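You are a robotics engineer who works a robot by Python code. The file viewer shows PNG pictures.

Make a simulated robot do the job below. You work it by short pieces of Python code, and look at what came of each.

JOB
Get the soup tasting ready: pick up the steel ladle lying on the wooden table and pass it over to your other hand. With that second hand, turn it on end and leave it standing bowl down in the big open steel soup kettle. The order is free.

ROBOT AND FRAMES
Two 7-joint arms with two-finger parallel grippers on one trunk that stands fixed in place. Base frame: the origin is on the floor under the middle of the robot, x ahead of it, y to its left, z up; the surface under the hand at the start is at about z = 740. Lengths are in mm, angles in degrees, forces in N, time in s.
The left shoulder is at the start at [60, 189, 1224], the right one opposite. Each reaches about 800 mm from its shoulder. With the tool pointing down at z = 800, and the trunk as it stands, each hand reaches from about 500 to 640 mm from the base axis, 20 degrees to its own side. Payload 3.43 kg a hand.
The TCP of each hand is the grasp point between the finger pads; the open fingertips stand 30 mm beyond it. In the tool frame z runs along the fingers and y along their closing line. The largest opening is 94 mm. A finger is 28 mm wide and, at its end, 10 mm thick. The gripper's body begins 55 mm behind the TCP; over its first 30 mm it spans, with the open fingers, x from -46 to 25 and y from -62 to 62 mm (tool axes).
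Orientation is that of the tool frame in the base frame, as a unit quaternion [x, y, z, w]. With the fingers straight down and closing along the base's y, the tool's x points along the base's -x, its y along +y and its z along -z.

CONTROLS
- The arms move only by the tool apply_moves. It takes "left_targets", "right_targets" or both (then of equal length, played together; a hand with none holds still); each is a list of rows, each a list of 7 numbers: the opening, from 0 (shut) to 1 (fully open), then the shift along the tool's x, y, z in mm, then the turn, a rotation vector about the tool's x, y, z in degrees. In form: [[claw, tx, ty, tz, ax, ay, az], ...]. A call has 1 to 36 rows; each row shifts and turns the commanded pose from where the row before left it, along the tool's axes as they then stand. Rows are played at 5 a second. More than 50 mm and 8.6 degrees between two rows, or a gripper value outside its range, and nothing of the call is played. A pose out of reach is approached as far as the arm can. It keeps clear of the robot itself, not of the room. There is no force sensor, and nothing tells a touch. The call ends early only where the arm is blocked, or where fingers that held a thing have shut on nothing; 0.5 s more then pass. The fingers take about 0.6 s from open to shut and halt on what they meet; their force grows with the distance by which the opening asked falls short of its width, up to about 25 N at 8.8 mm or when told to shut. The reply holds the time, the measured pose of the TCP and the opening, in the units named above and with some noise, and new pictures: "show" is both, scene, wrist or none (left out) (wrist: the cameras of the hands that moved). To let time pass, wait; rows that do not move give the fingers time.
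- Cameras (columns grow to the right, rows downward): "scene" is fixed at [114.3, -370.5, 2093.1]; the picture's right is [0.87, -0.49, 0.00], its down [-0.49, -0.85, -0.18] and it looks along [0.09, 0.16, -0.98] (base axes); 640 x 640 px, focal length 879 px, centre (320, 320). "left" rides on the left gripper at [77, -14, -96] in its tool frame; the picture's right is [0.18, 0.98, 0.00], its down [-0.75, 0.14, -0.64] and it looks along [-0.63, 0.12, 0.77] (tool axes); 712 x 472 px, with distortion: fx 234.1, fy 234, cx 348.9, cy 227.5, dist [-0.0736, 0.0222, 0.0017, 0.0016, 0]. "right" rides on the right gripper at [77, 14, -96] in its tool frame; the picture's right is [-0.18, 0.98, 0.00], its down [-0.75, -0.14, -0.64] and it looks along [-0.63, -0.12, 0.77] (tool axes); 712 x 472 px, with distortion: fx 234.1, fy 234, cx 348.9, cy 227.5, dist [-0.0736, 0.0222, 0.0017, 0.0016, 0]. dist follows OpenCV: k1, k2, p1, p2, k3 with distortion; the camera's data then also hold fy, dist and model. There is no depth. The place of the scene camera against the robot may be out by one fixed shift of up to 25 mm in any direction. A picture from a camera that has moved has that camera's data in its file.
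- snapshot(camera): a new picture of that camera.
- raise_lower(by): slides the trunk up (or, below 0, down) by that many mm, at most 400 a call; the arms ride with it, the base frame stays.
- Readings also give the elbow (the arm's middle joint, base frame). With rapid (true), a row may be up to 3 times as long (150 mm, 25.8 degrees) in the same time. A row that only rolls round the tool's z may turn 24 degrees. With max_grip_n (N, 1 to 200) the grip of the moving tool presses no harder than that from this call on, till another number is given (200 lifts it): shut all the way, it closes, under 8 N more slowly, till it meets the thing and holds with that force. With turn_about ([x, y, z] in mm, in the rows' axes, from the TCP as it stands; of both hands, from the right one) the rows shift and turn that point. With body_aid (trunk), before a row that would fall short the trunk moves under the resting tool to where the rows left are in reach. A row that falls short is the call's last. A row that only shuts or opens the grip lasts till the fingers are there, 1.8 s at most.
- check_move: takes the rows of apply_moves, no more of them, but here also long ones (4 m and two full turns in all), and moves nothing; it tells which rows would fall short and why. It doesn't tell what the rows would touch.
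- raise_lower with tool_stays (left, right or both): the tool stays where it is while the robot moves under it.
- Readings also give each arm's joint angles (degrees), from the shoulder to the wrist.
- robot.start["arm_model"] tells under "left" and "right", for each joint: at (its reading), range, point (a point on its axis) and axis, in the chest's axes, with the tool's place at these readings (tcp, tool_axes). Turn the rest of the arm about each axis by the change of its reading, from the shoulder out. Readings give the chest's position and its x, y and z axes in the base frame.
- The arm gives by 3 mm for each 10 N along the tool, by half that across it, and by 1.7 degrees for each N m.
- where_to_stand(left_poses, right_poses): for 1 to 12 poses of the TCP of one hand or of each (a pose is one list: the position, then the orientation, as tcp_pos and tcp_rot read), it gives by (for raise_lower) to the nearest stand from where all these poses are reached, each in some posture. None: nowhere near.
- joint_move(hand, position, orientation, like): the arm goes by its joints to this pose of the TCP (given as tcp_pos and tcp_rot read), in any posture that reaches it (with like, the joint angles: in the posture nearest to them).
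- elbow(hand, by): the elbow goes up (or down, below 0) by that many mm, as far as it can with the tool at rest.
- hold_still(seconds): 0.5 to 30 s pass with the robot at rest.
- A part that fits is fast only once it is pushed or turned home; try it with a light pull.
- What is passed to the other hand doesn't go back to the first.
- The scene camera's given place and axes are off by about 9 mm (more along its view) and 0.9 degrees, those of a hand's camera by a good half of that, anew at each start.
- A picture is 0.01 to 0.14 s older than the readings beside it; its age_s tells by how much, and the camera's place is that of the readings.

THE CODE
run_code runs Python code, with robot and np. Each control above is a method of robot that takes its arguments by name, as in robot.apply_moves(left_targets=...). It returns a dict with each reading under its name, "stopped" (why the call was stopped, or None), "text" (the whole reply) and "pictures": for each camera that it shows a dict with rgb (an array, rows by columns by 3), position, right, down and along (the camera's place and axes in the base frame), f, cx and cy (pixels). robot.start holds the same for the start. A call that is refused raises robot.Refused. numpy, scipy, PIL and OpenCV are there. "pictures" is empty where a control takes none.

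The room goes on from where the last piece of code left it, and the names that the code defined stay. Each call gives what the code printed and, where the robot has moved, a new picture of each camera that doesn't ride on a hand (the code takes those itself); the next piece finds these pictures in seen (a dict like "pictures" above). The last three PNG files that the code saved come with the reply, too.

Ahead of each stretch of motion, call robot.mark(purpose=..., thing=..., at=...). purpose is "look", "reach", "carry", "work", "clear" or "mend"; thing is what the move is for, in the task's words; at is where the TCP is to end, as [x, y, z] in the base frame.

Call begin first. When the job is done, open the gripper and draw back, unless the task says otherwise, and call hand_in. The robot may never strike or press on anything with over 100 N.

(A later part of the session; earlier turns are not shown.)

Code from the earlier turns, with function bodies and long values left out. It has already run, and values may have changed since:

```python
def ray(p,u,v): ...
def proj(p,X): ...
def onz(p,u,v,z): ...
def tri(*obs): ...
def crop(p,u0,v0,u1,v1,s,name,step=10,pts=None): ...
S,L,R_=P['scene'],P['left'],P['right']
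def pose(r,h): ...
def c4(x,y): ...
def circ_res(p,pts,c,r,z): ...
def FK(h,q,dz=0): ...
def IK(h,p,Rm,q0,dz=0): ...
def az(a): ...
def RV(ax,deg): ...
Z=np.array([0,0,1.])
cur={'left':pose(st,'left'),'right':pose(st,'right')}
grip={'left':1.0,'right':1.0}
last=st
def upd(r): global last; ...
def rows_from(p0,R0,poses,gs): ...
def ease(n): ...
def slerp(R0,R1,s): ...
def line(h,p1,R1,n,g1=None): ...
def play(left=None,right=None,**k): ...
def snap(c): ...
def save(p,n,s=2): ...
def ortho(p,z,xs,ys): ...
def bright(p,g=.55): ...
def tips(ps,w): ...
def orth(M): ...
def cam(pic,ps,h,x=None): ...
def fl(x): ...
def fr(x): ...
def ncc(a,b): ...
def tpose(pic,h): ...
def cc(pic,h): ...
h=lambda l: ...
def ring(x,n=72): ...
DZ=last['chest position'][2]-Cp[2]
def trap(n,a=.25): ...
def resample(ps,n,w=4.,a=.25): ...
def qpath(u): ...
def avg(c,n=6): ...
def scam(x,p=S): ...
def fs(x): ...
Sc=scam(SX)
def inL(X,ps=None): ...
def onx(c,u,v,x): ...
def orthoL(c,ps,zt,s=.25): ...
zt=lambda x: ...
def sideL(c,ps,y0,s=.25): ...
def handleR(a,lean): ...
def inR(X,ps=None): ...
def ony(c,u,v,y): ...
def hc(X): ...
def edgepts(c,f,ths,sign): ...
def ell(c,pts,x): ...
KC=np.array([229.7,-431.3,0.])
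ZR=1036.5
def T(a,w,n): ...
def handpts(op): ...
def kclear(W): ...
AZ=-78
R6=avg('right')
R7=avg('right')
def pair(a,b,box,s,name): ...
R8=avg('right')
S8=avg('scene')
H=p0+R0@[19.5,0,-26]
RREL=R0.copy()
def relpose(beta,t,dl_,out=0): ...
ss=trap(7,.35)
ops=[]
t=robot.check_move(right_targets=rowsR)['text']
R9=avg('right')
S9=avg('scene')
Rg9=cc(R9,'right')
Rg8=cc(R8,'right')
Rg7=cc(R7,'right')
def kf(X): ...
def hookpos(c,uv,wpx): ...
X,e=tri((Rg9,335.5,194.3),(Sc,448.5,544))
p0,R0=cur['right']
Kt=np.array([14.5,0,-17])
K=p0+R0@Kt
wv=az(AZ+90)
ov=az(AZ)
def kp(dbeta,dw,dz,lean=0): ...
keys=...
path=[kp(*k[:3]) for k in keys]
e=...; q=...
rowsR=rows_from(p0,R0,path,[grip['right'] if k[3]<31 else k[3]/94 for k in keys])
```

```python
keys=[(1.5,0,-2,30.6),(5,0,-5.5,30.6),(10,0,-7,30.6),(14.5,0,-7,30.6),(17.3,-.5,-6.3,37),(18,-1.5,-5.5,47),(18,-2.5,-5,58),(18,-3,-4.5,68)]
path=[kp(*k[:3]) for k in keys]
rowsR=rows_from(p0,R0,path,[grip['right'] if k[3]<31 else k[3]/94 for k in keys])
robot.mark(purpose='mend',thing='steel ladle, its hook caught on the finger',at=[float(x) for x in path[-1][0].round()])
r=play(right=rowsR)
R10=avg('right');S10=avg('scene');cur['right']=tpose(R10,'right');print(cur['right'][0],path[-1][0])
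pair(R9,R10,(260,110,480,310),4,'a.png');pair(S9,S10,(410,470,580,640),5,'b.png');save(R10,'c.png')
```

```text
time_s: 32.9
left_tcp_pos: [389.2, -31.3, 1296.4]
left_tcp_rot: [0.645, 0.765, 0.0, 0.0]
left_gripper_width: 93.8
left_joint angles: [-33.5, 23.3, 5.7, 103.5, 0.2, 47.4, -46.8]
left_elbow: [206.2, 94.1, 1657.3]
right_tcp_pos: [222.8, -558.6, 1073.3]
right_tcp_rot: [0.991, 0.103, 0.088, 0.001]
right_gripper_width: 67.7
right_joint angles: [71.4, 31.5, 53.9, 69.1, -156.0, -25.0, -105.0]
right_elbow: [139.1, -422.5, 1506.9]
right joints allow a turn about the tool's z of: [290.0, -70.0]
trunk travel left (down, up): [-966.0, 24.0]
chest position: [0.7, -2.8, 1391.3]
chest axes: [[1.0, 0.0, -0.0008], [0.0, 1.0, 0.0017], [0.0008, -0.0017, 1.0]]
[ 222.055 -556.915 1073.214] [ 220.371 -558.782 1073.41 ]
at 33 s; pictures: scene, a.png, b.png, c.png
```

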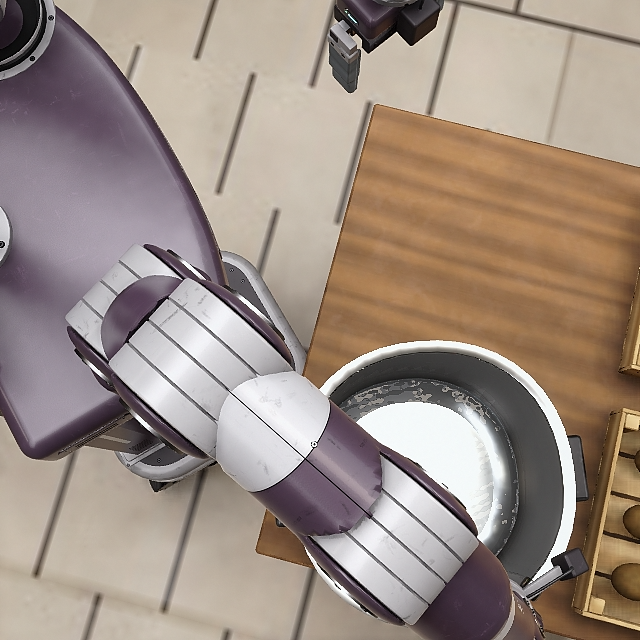

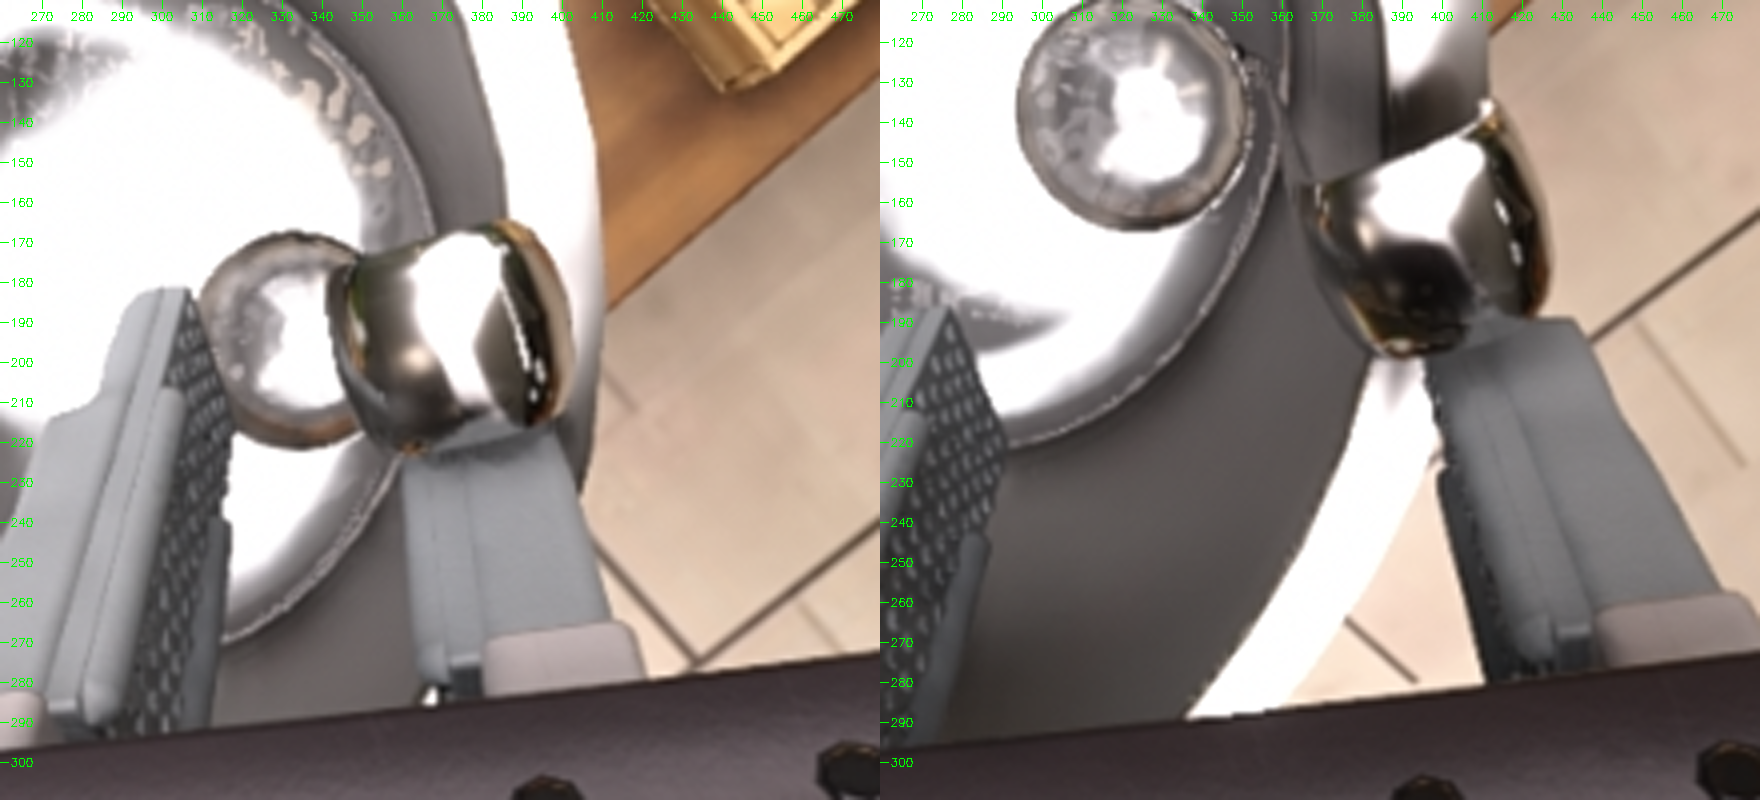

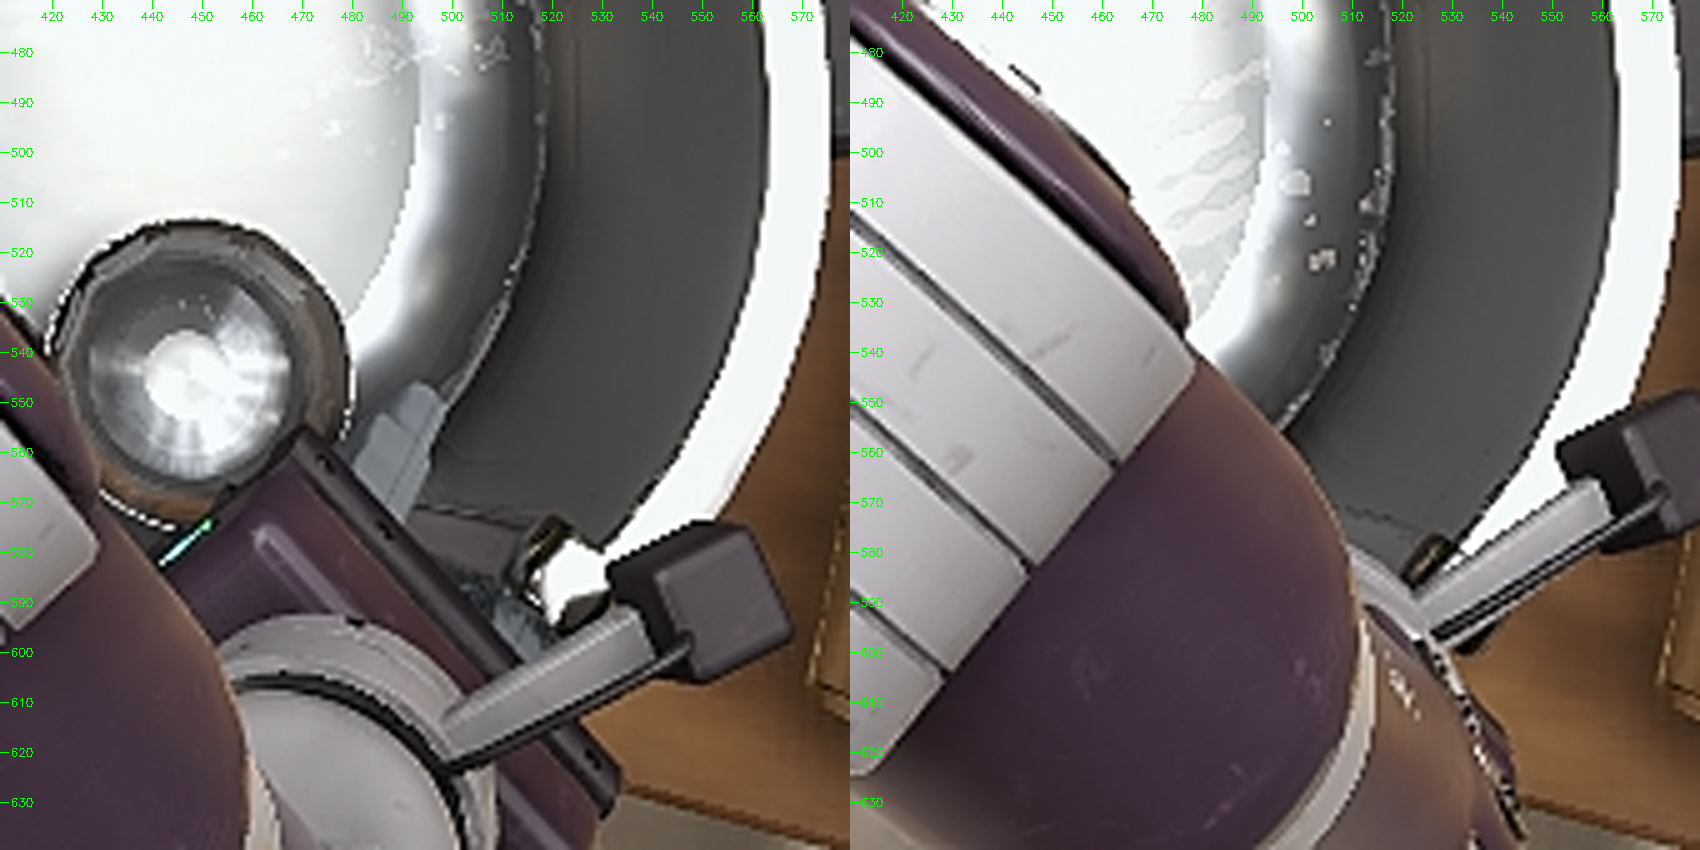

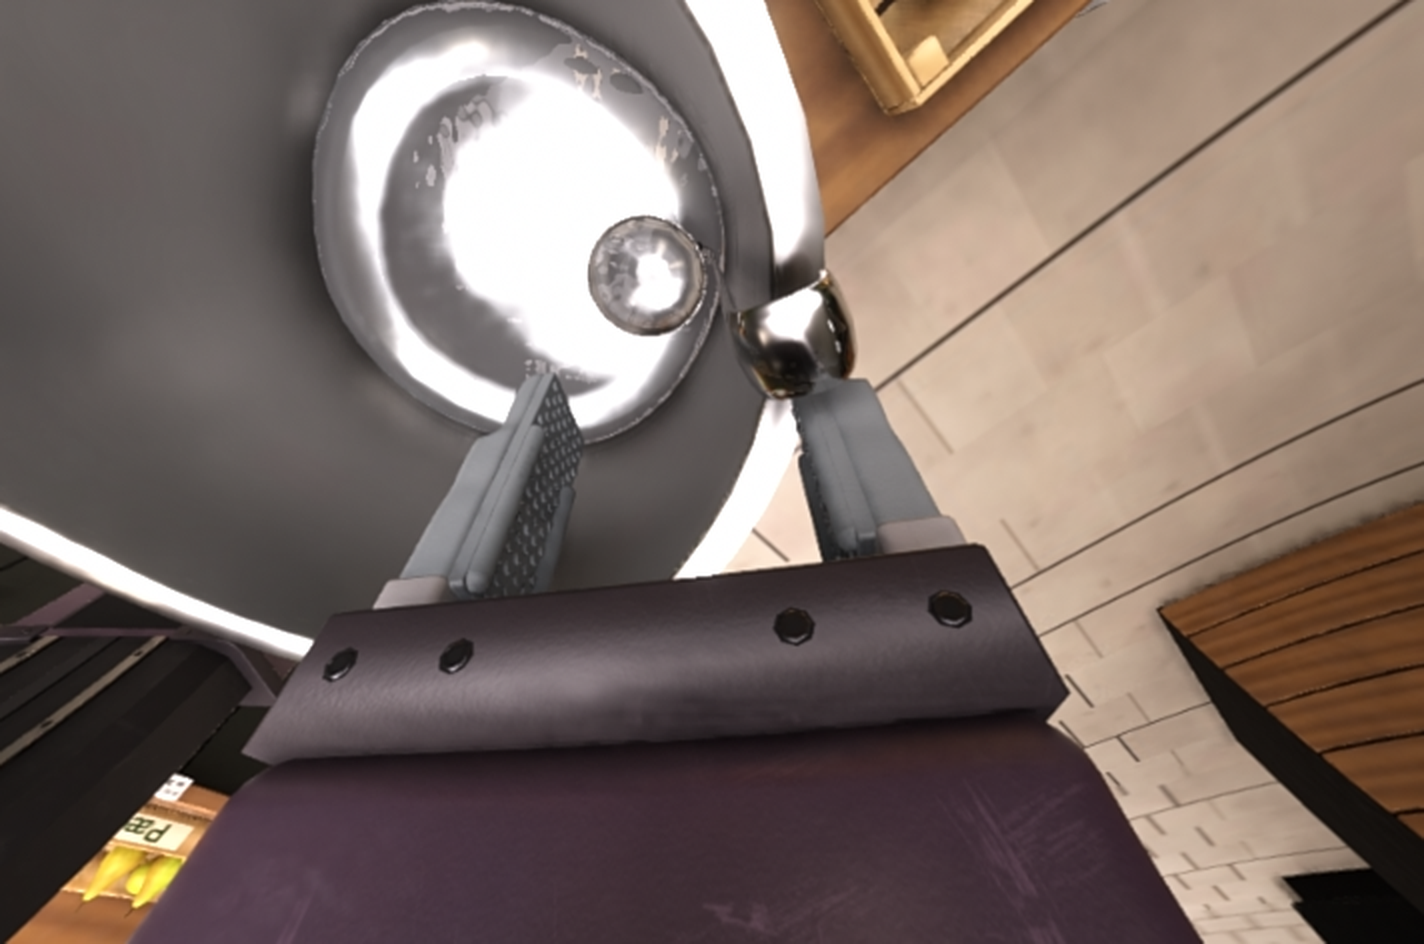

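```python
Rg10=cc(R10,'right')
crop(R10,335,110,455,230,10,'a.png',5,proj(Rg10,np.vstack([tips(cur['right'],70),cur['right'][0]+np.array([[14,35,z] for z in range(-50,31,10)])@cur['right'][1].T])))
for wpx in(57,60,63):
    X=hookpos(Rg10,(396.5,170),wpx);print(wpx,kf(X),inR(X))
print('bowl',kf(onz(Rg10,323,137.5,836)),'before',kf(onz(Rg9,335.5,194.3,842)))
print('handle at rim',kf(onz(Rg10,387,147,ZR)),kf(onz(Rg10,383,198,ZR)))
print(kf(cur['right'][0]))
```

```text
57 [  -7.414  153.725 1078.686] [26.72  32.467 -0.128]
60 [  -5.837  153.015 1083.691] [29.161 31.845 -4.787]
63 [  -4.41   152.372 1088.22 ] [31.369 31.283 -9.001]
bowl [-19.503  91.02  836.   ] before [-20.894  95.571 842.   ]
handle at rim [  -5.89   155.366 1036.5  ] [ -37.878  149.455 1036.5  ]
[ -33.595  121.28  1073.214]
at 33 s; pictures: a.png
```

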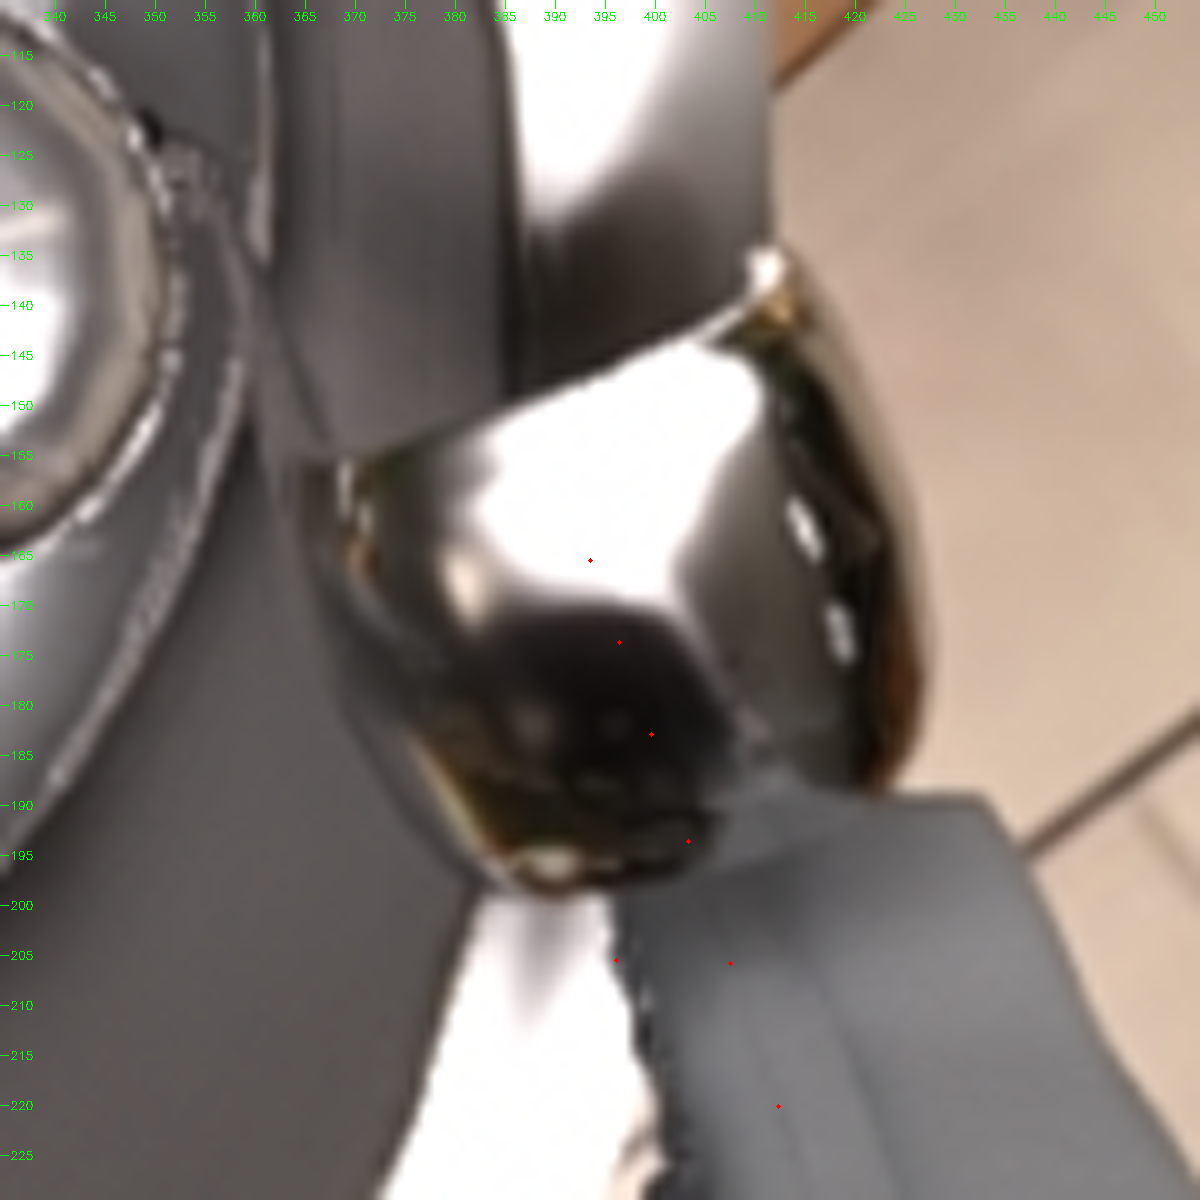

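```python
p0,R0=cur['right'];p1=p0-72*wv+115*Z;c=p0-45*wv+22*Z
ss=trap(8,.45);path=[((1-s)**2*p0+2*s*(1-s)*c+s*s*p1,R0) for s in ss]
g0=grip['right'];rowsR=rows_from(p0,R0,path,[g0]*3+list(np.linspace(g0,1,6)[1:]))
t=robot.check_move(right_targets=rowsR)['text'];assert 'every row' in t,t
robot.mark(purpose='clear',thing='steel ladle, standing in the kettle',at=[float(x) for x in p1.round()])
r=play(right=rowsR)
R11=avg('right');S11=avg('scene');cur['right']=tpose(R11,'right')
save(R11,'a.png');crop(S11,380,440,600,640,5,'b.png',20)
```

```text
time_s: 34.9
left_tcp_pos: [389.2, -31.6, 1296.8]
left_tcp_rot: [0.645, 0.765, 0.0, 0.0]
left_gripper_width: 93.8
left_joint angles: [-33.5, 23.4, 5.7, 103.4, 0.2, 47.5, -46.8]
left_elbow: [206.2, 94.1, 1657.3]
right_tcp_pos: [151.9, -572.9, 1187.2]
right_tcp_rot: [0.991, 0.104, 0.086, 0.001]
right_gripper_width: 93.8
right_joint angles: [81.8, 14.7, 48.4, 79.6, -163.7, -37.7, -106.6]
right_elbow: [86.9, -385.3, 1585.1]
right joints allow a turn about the tool's z of: [280.0, -60.0]
trunk travel left (down, up): [-966.0, 24.0]
chest position: [0.4, -2.9, 1391.3]
chest axes: [[1.0, 0.0, -0.0006], [0.0, 1.0, 0.0018], [0.0006, -0.0018, 1.0]]
at 35 s; pictures: scene, a.png, b.png
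```

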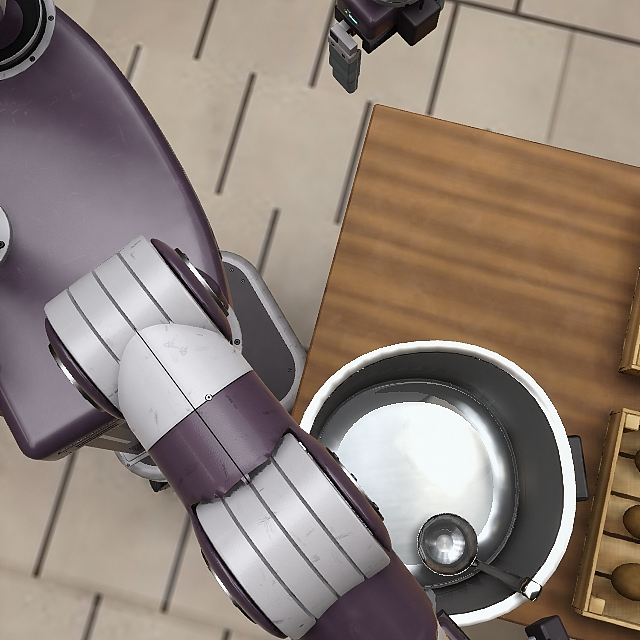

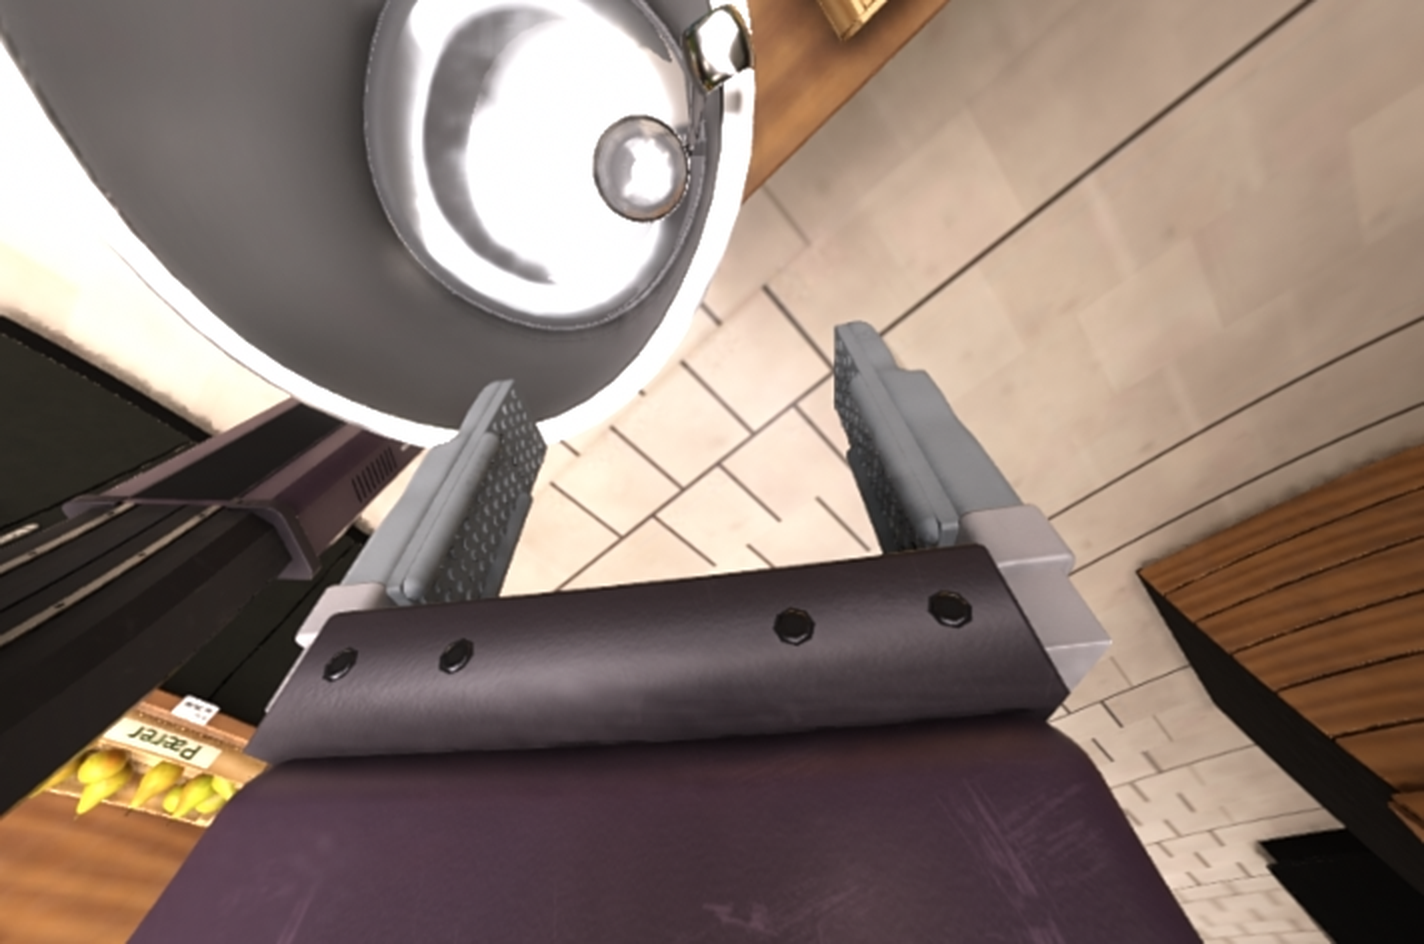

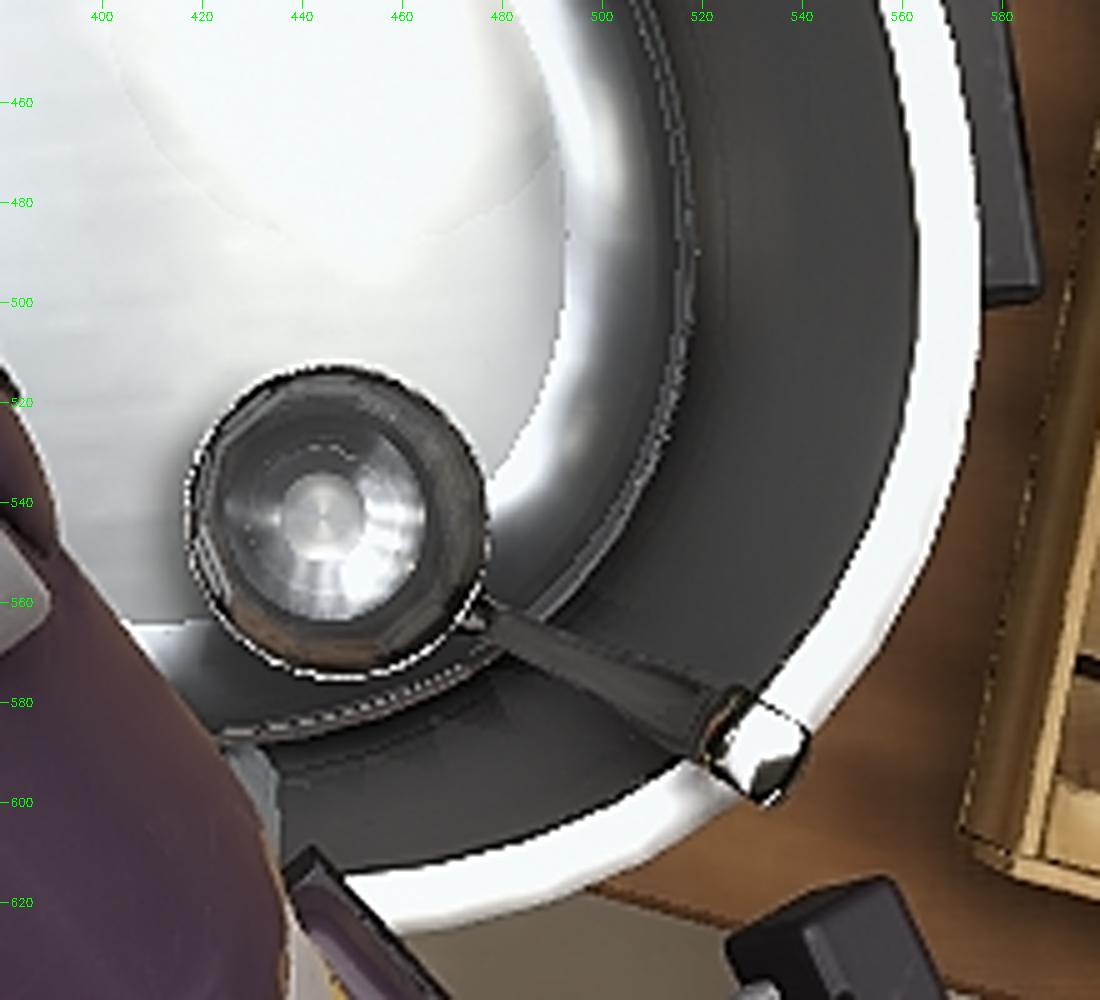

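```python
r=robot.hold_still(seconds=2)
R12=avg('right');S12=avg('scene');Rg12=cc(R12,'right')
hk,e=tri((Rg12,358.5,24),(Sc,531,588.5));bw,e2=tri((Rg12,320.3,84),(Sc,447,543.5))
print('hook',kf(hk),e,'bowl rim centre',kf(bw),e2)
print('hand to hook',np.linalg.norm(cur['right'][0]+handpts(94)@cur['right'][1].T-hk,axis=1).min())
pair(R11,R12,(270,0,400,130),6,'a.png');pair(S,S12,(240,300,640,640),2,'b.png')
```

```text
hook [  -7.234  152.06  1094.463] [0.2, 0.2] bowl rim centre [-25.069  91.363 841.362] [1.7, 1.7]
hand to hook 108.36993054558307
at 37 s; pictures: scene, a.png, b.png
```

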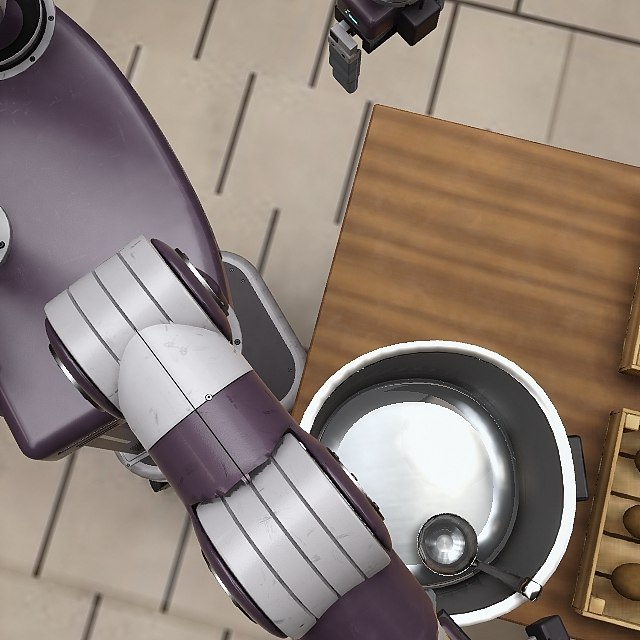

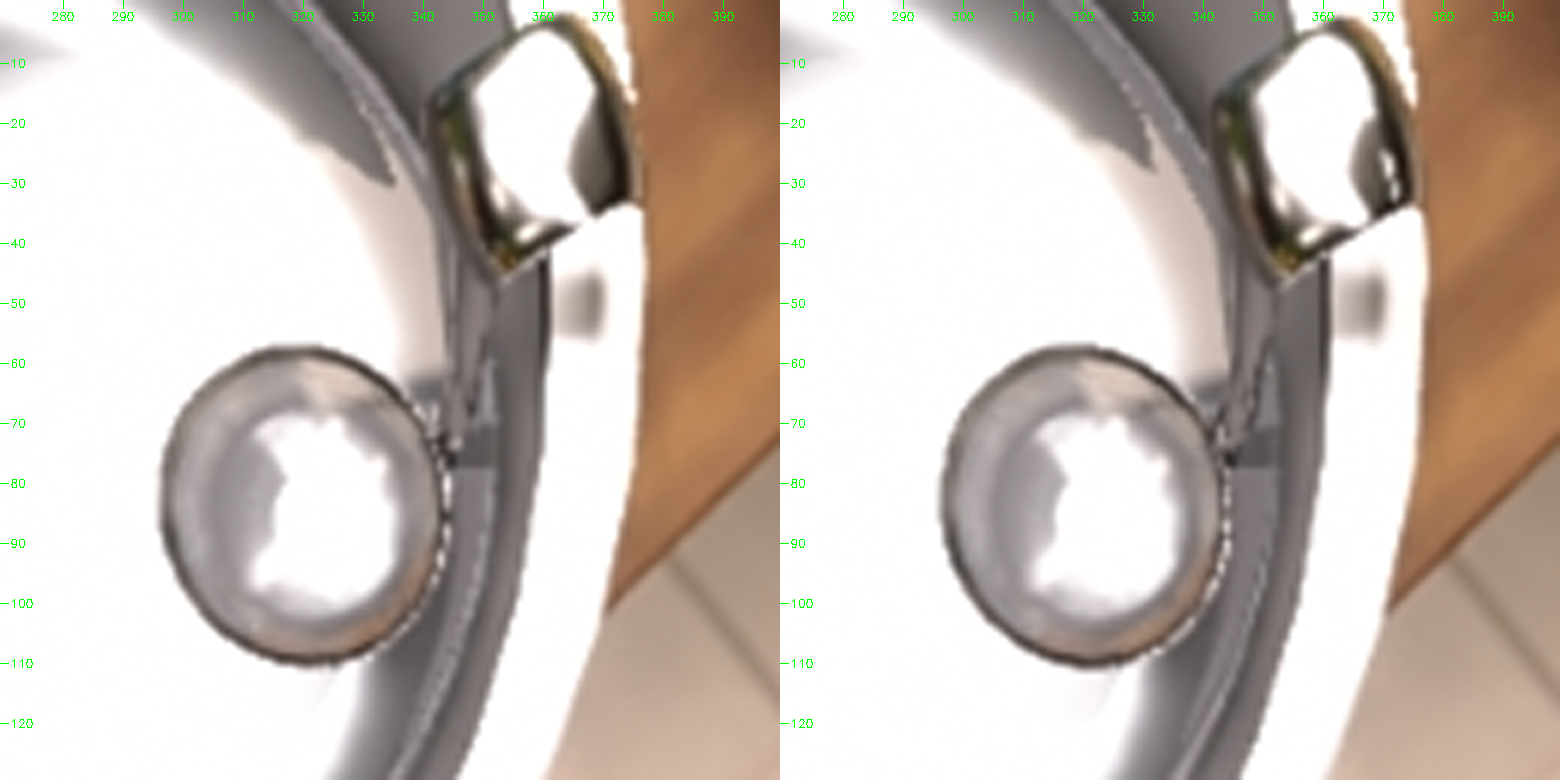

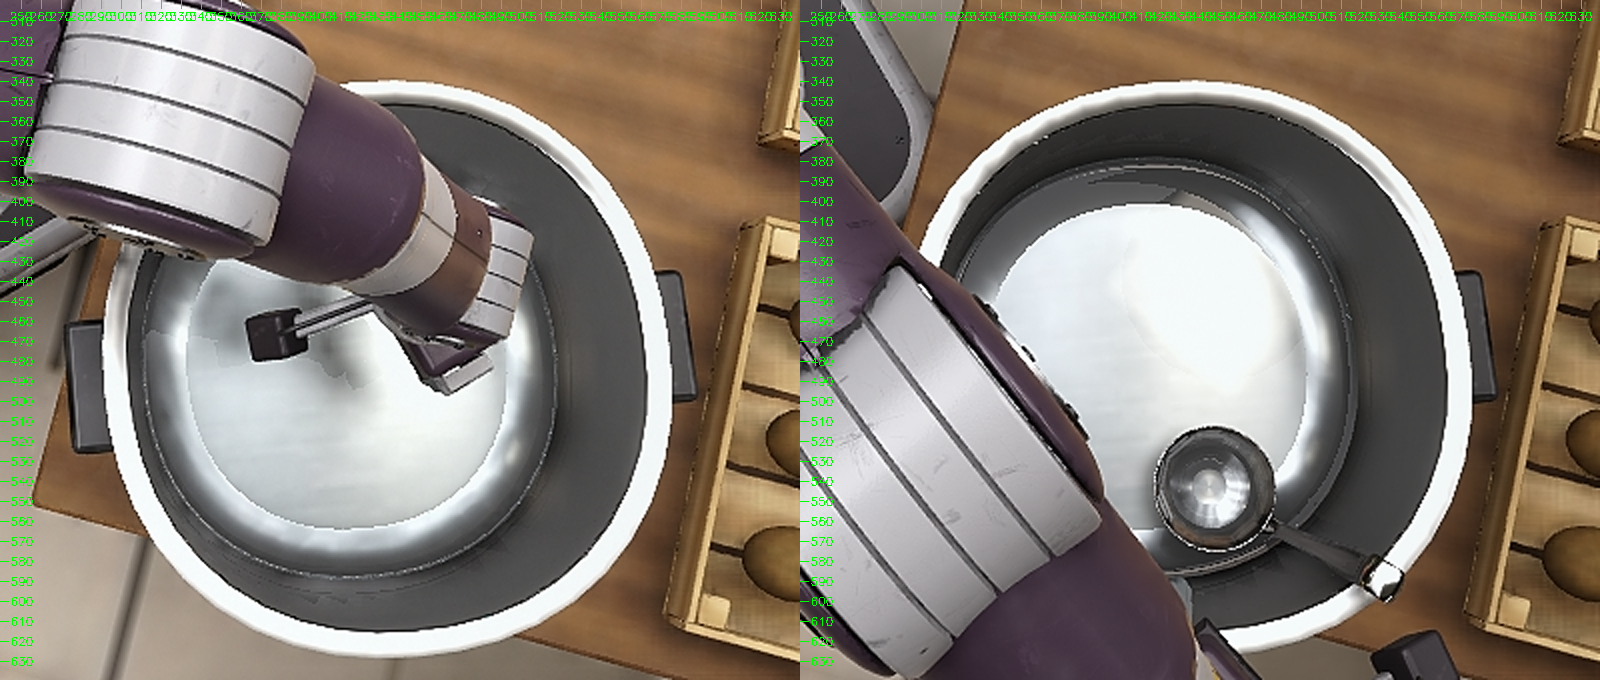

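Request:
hand_in()

```text
Handed in.
```

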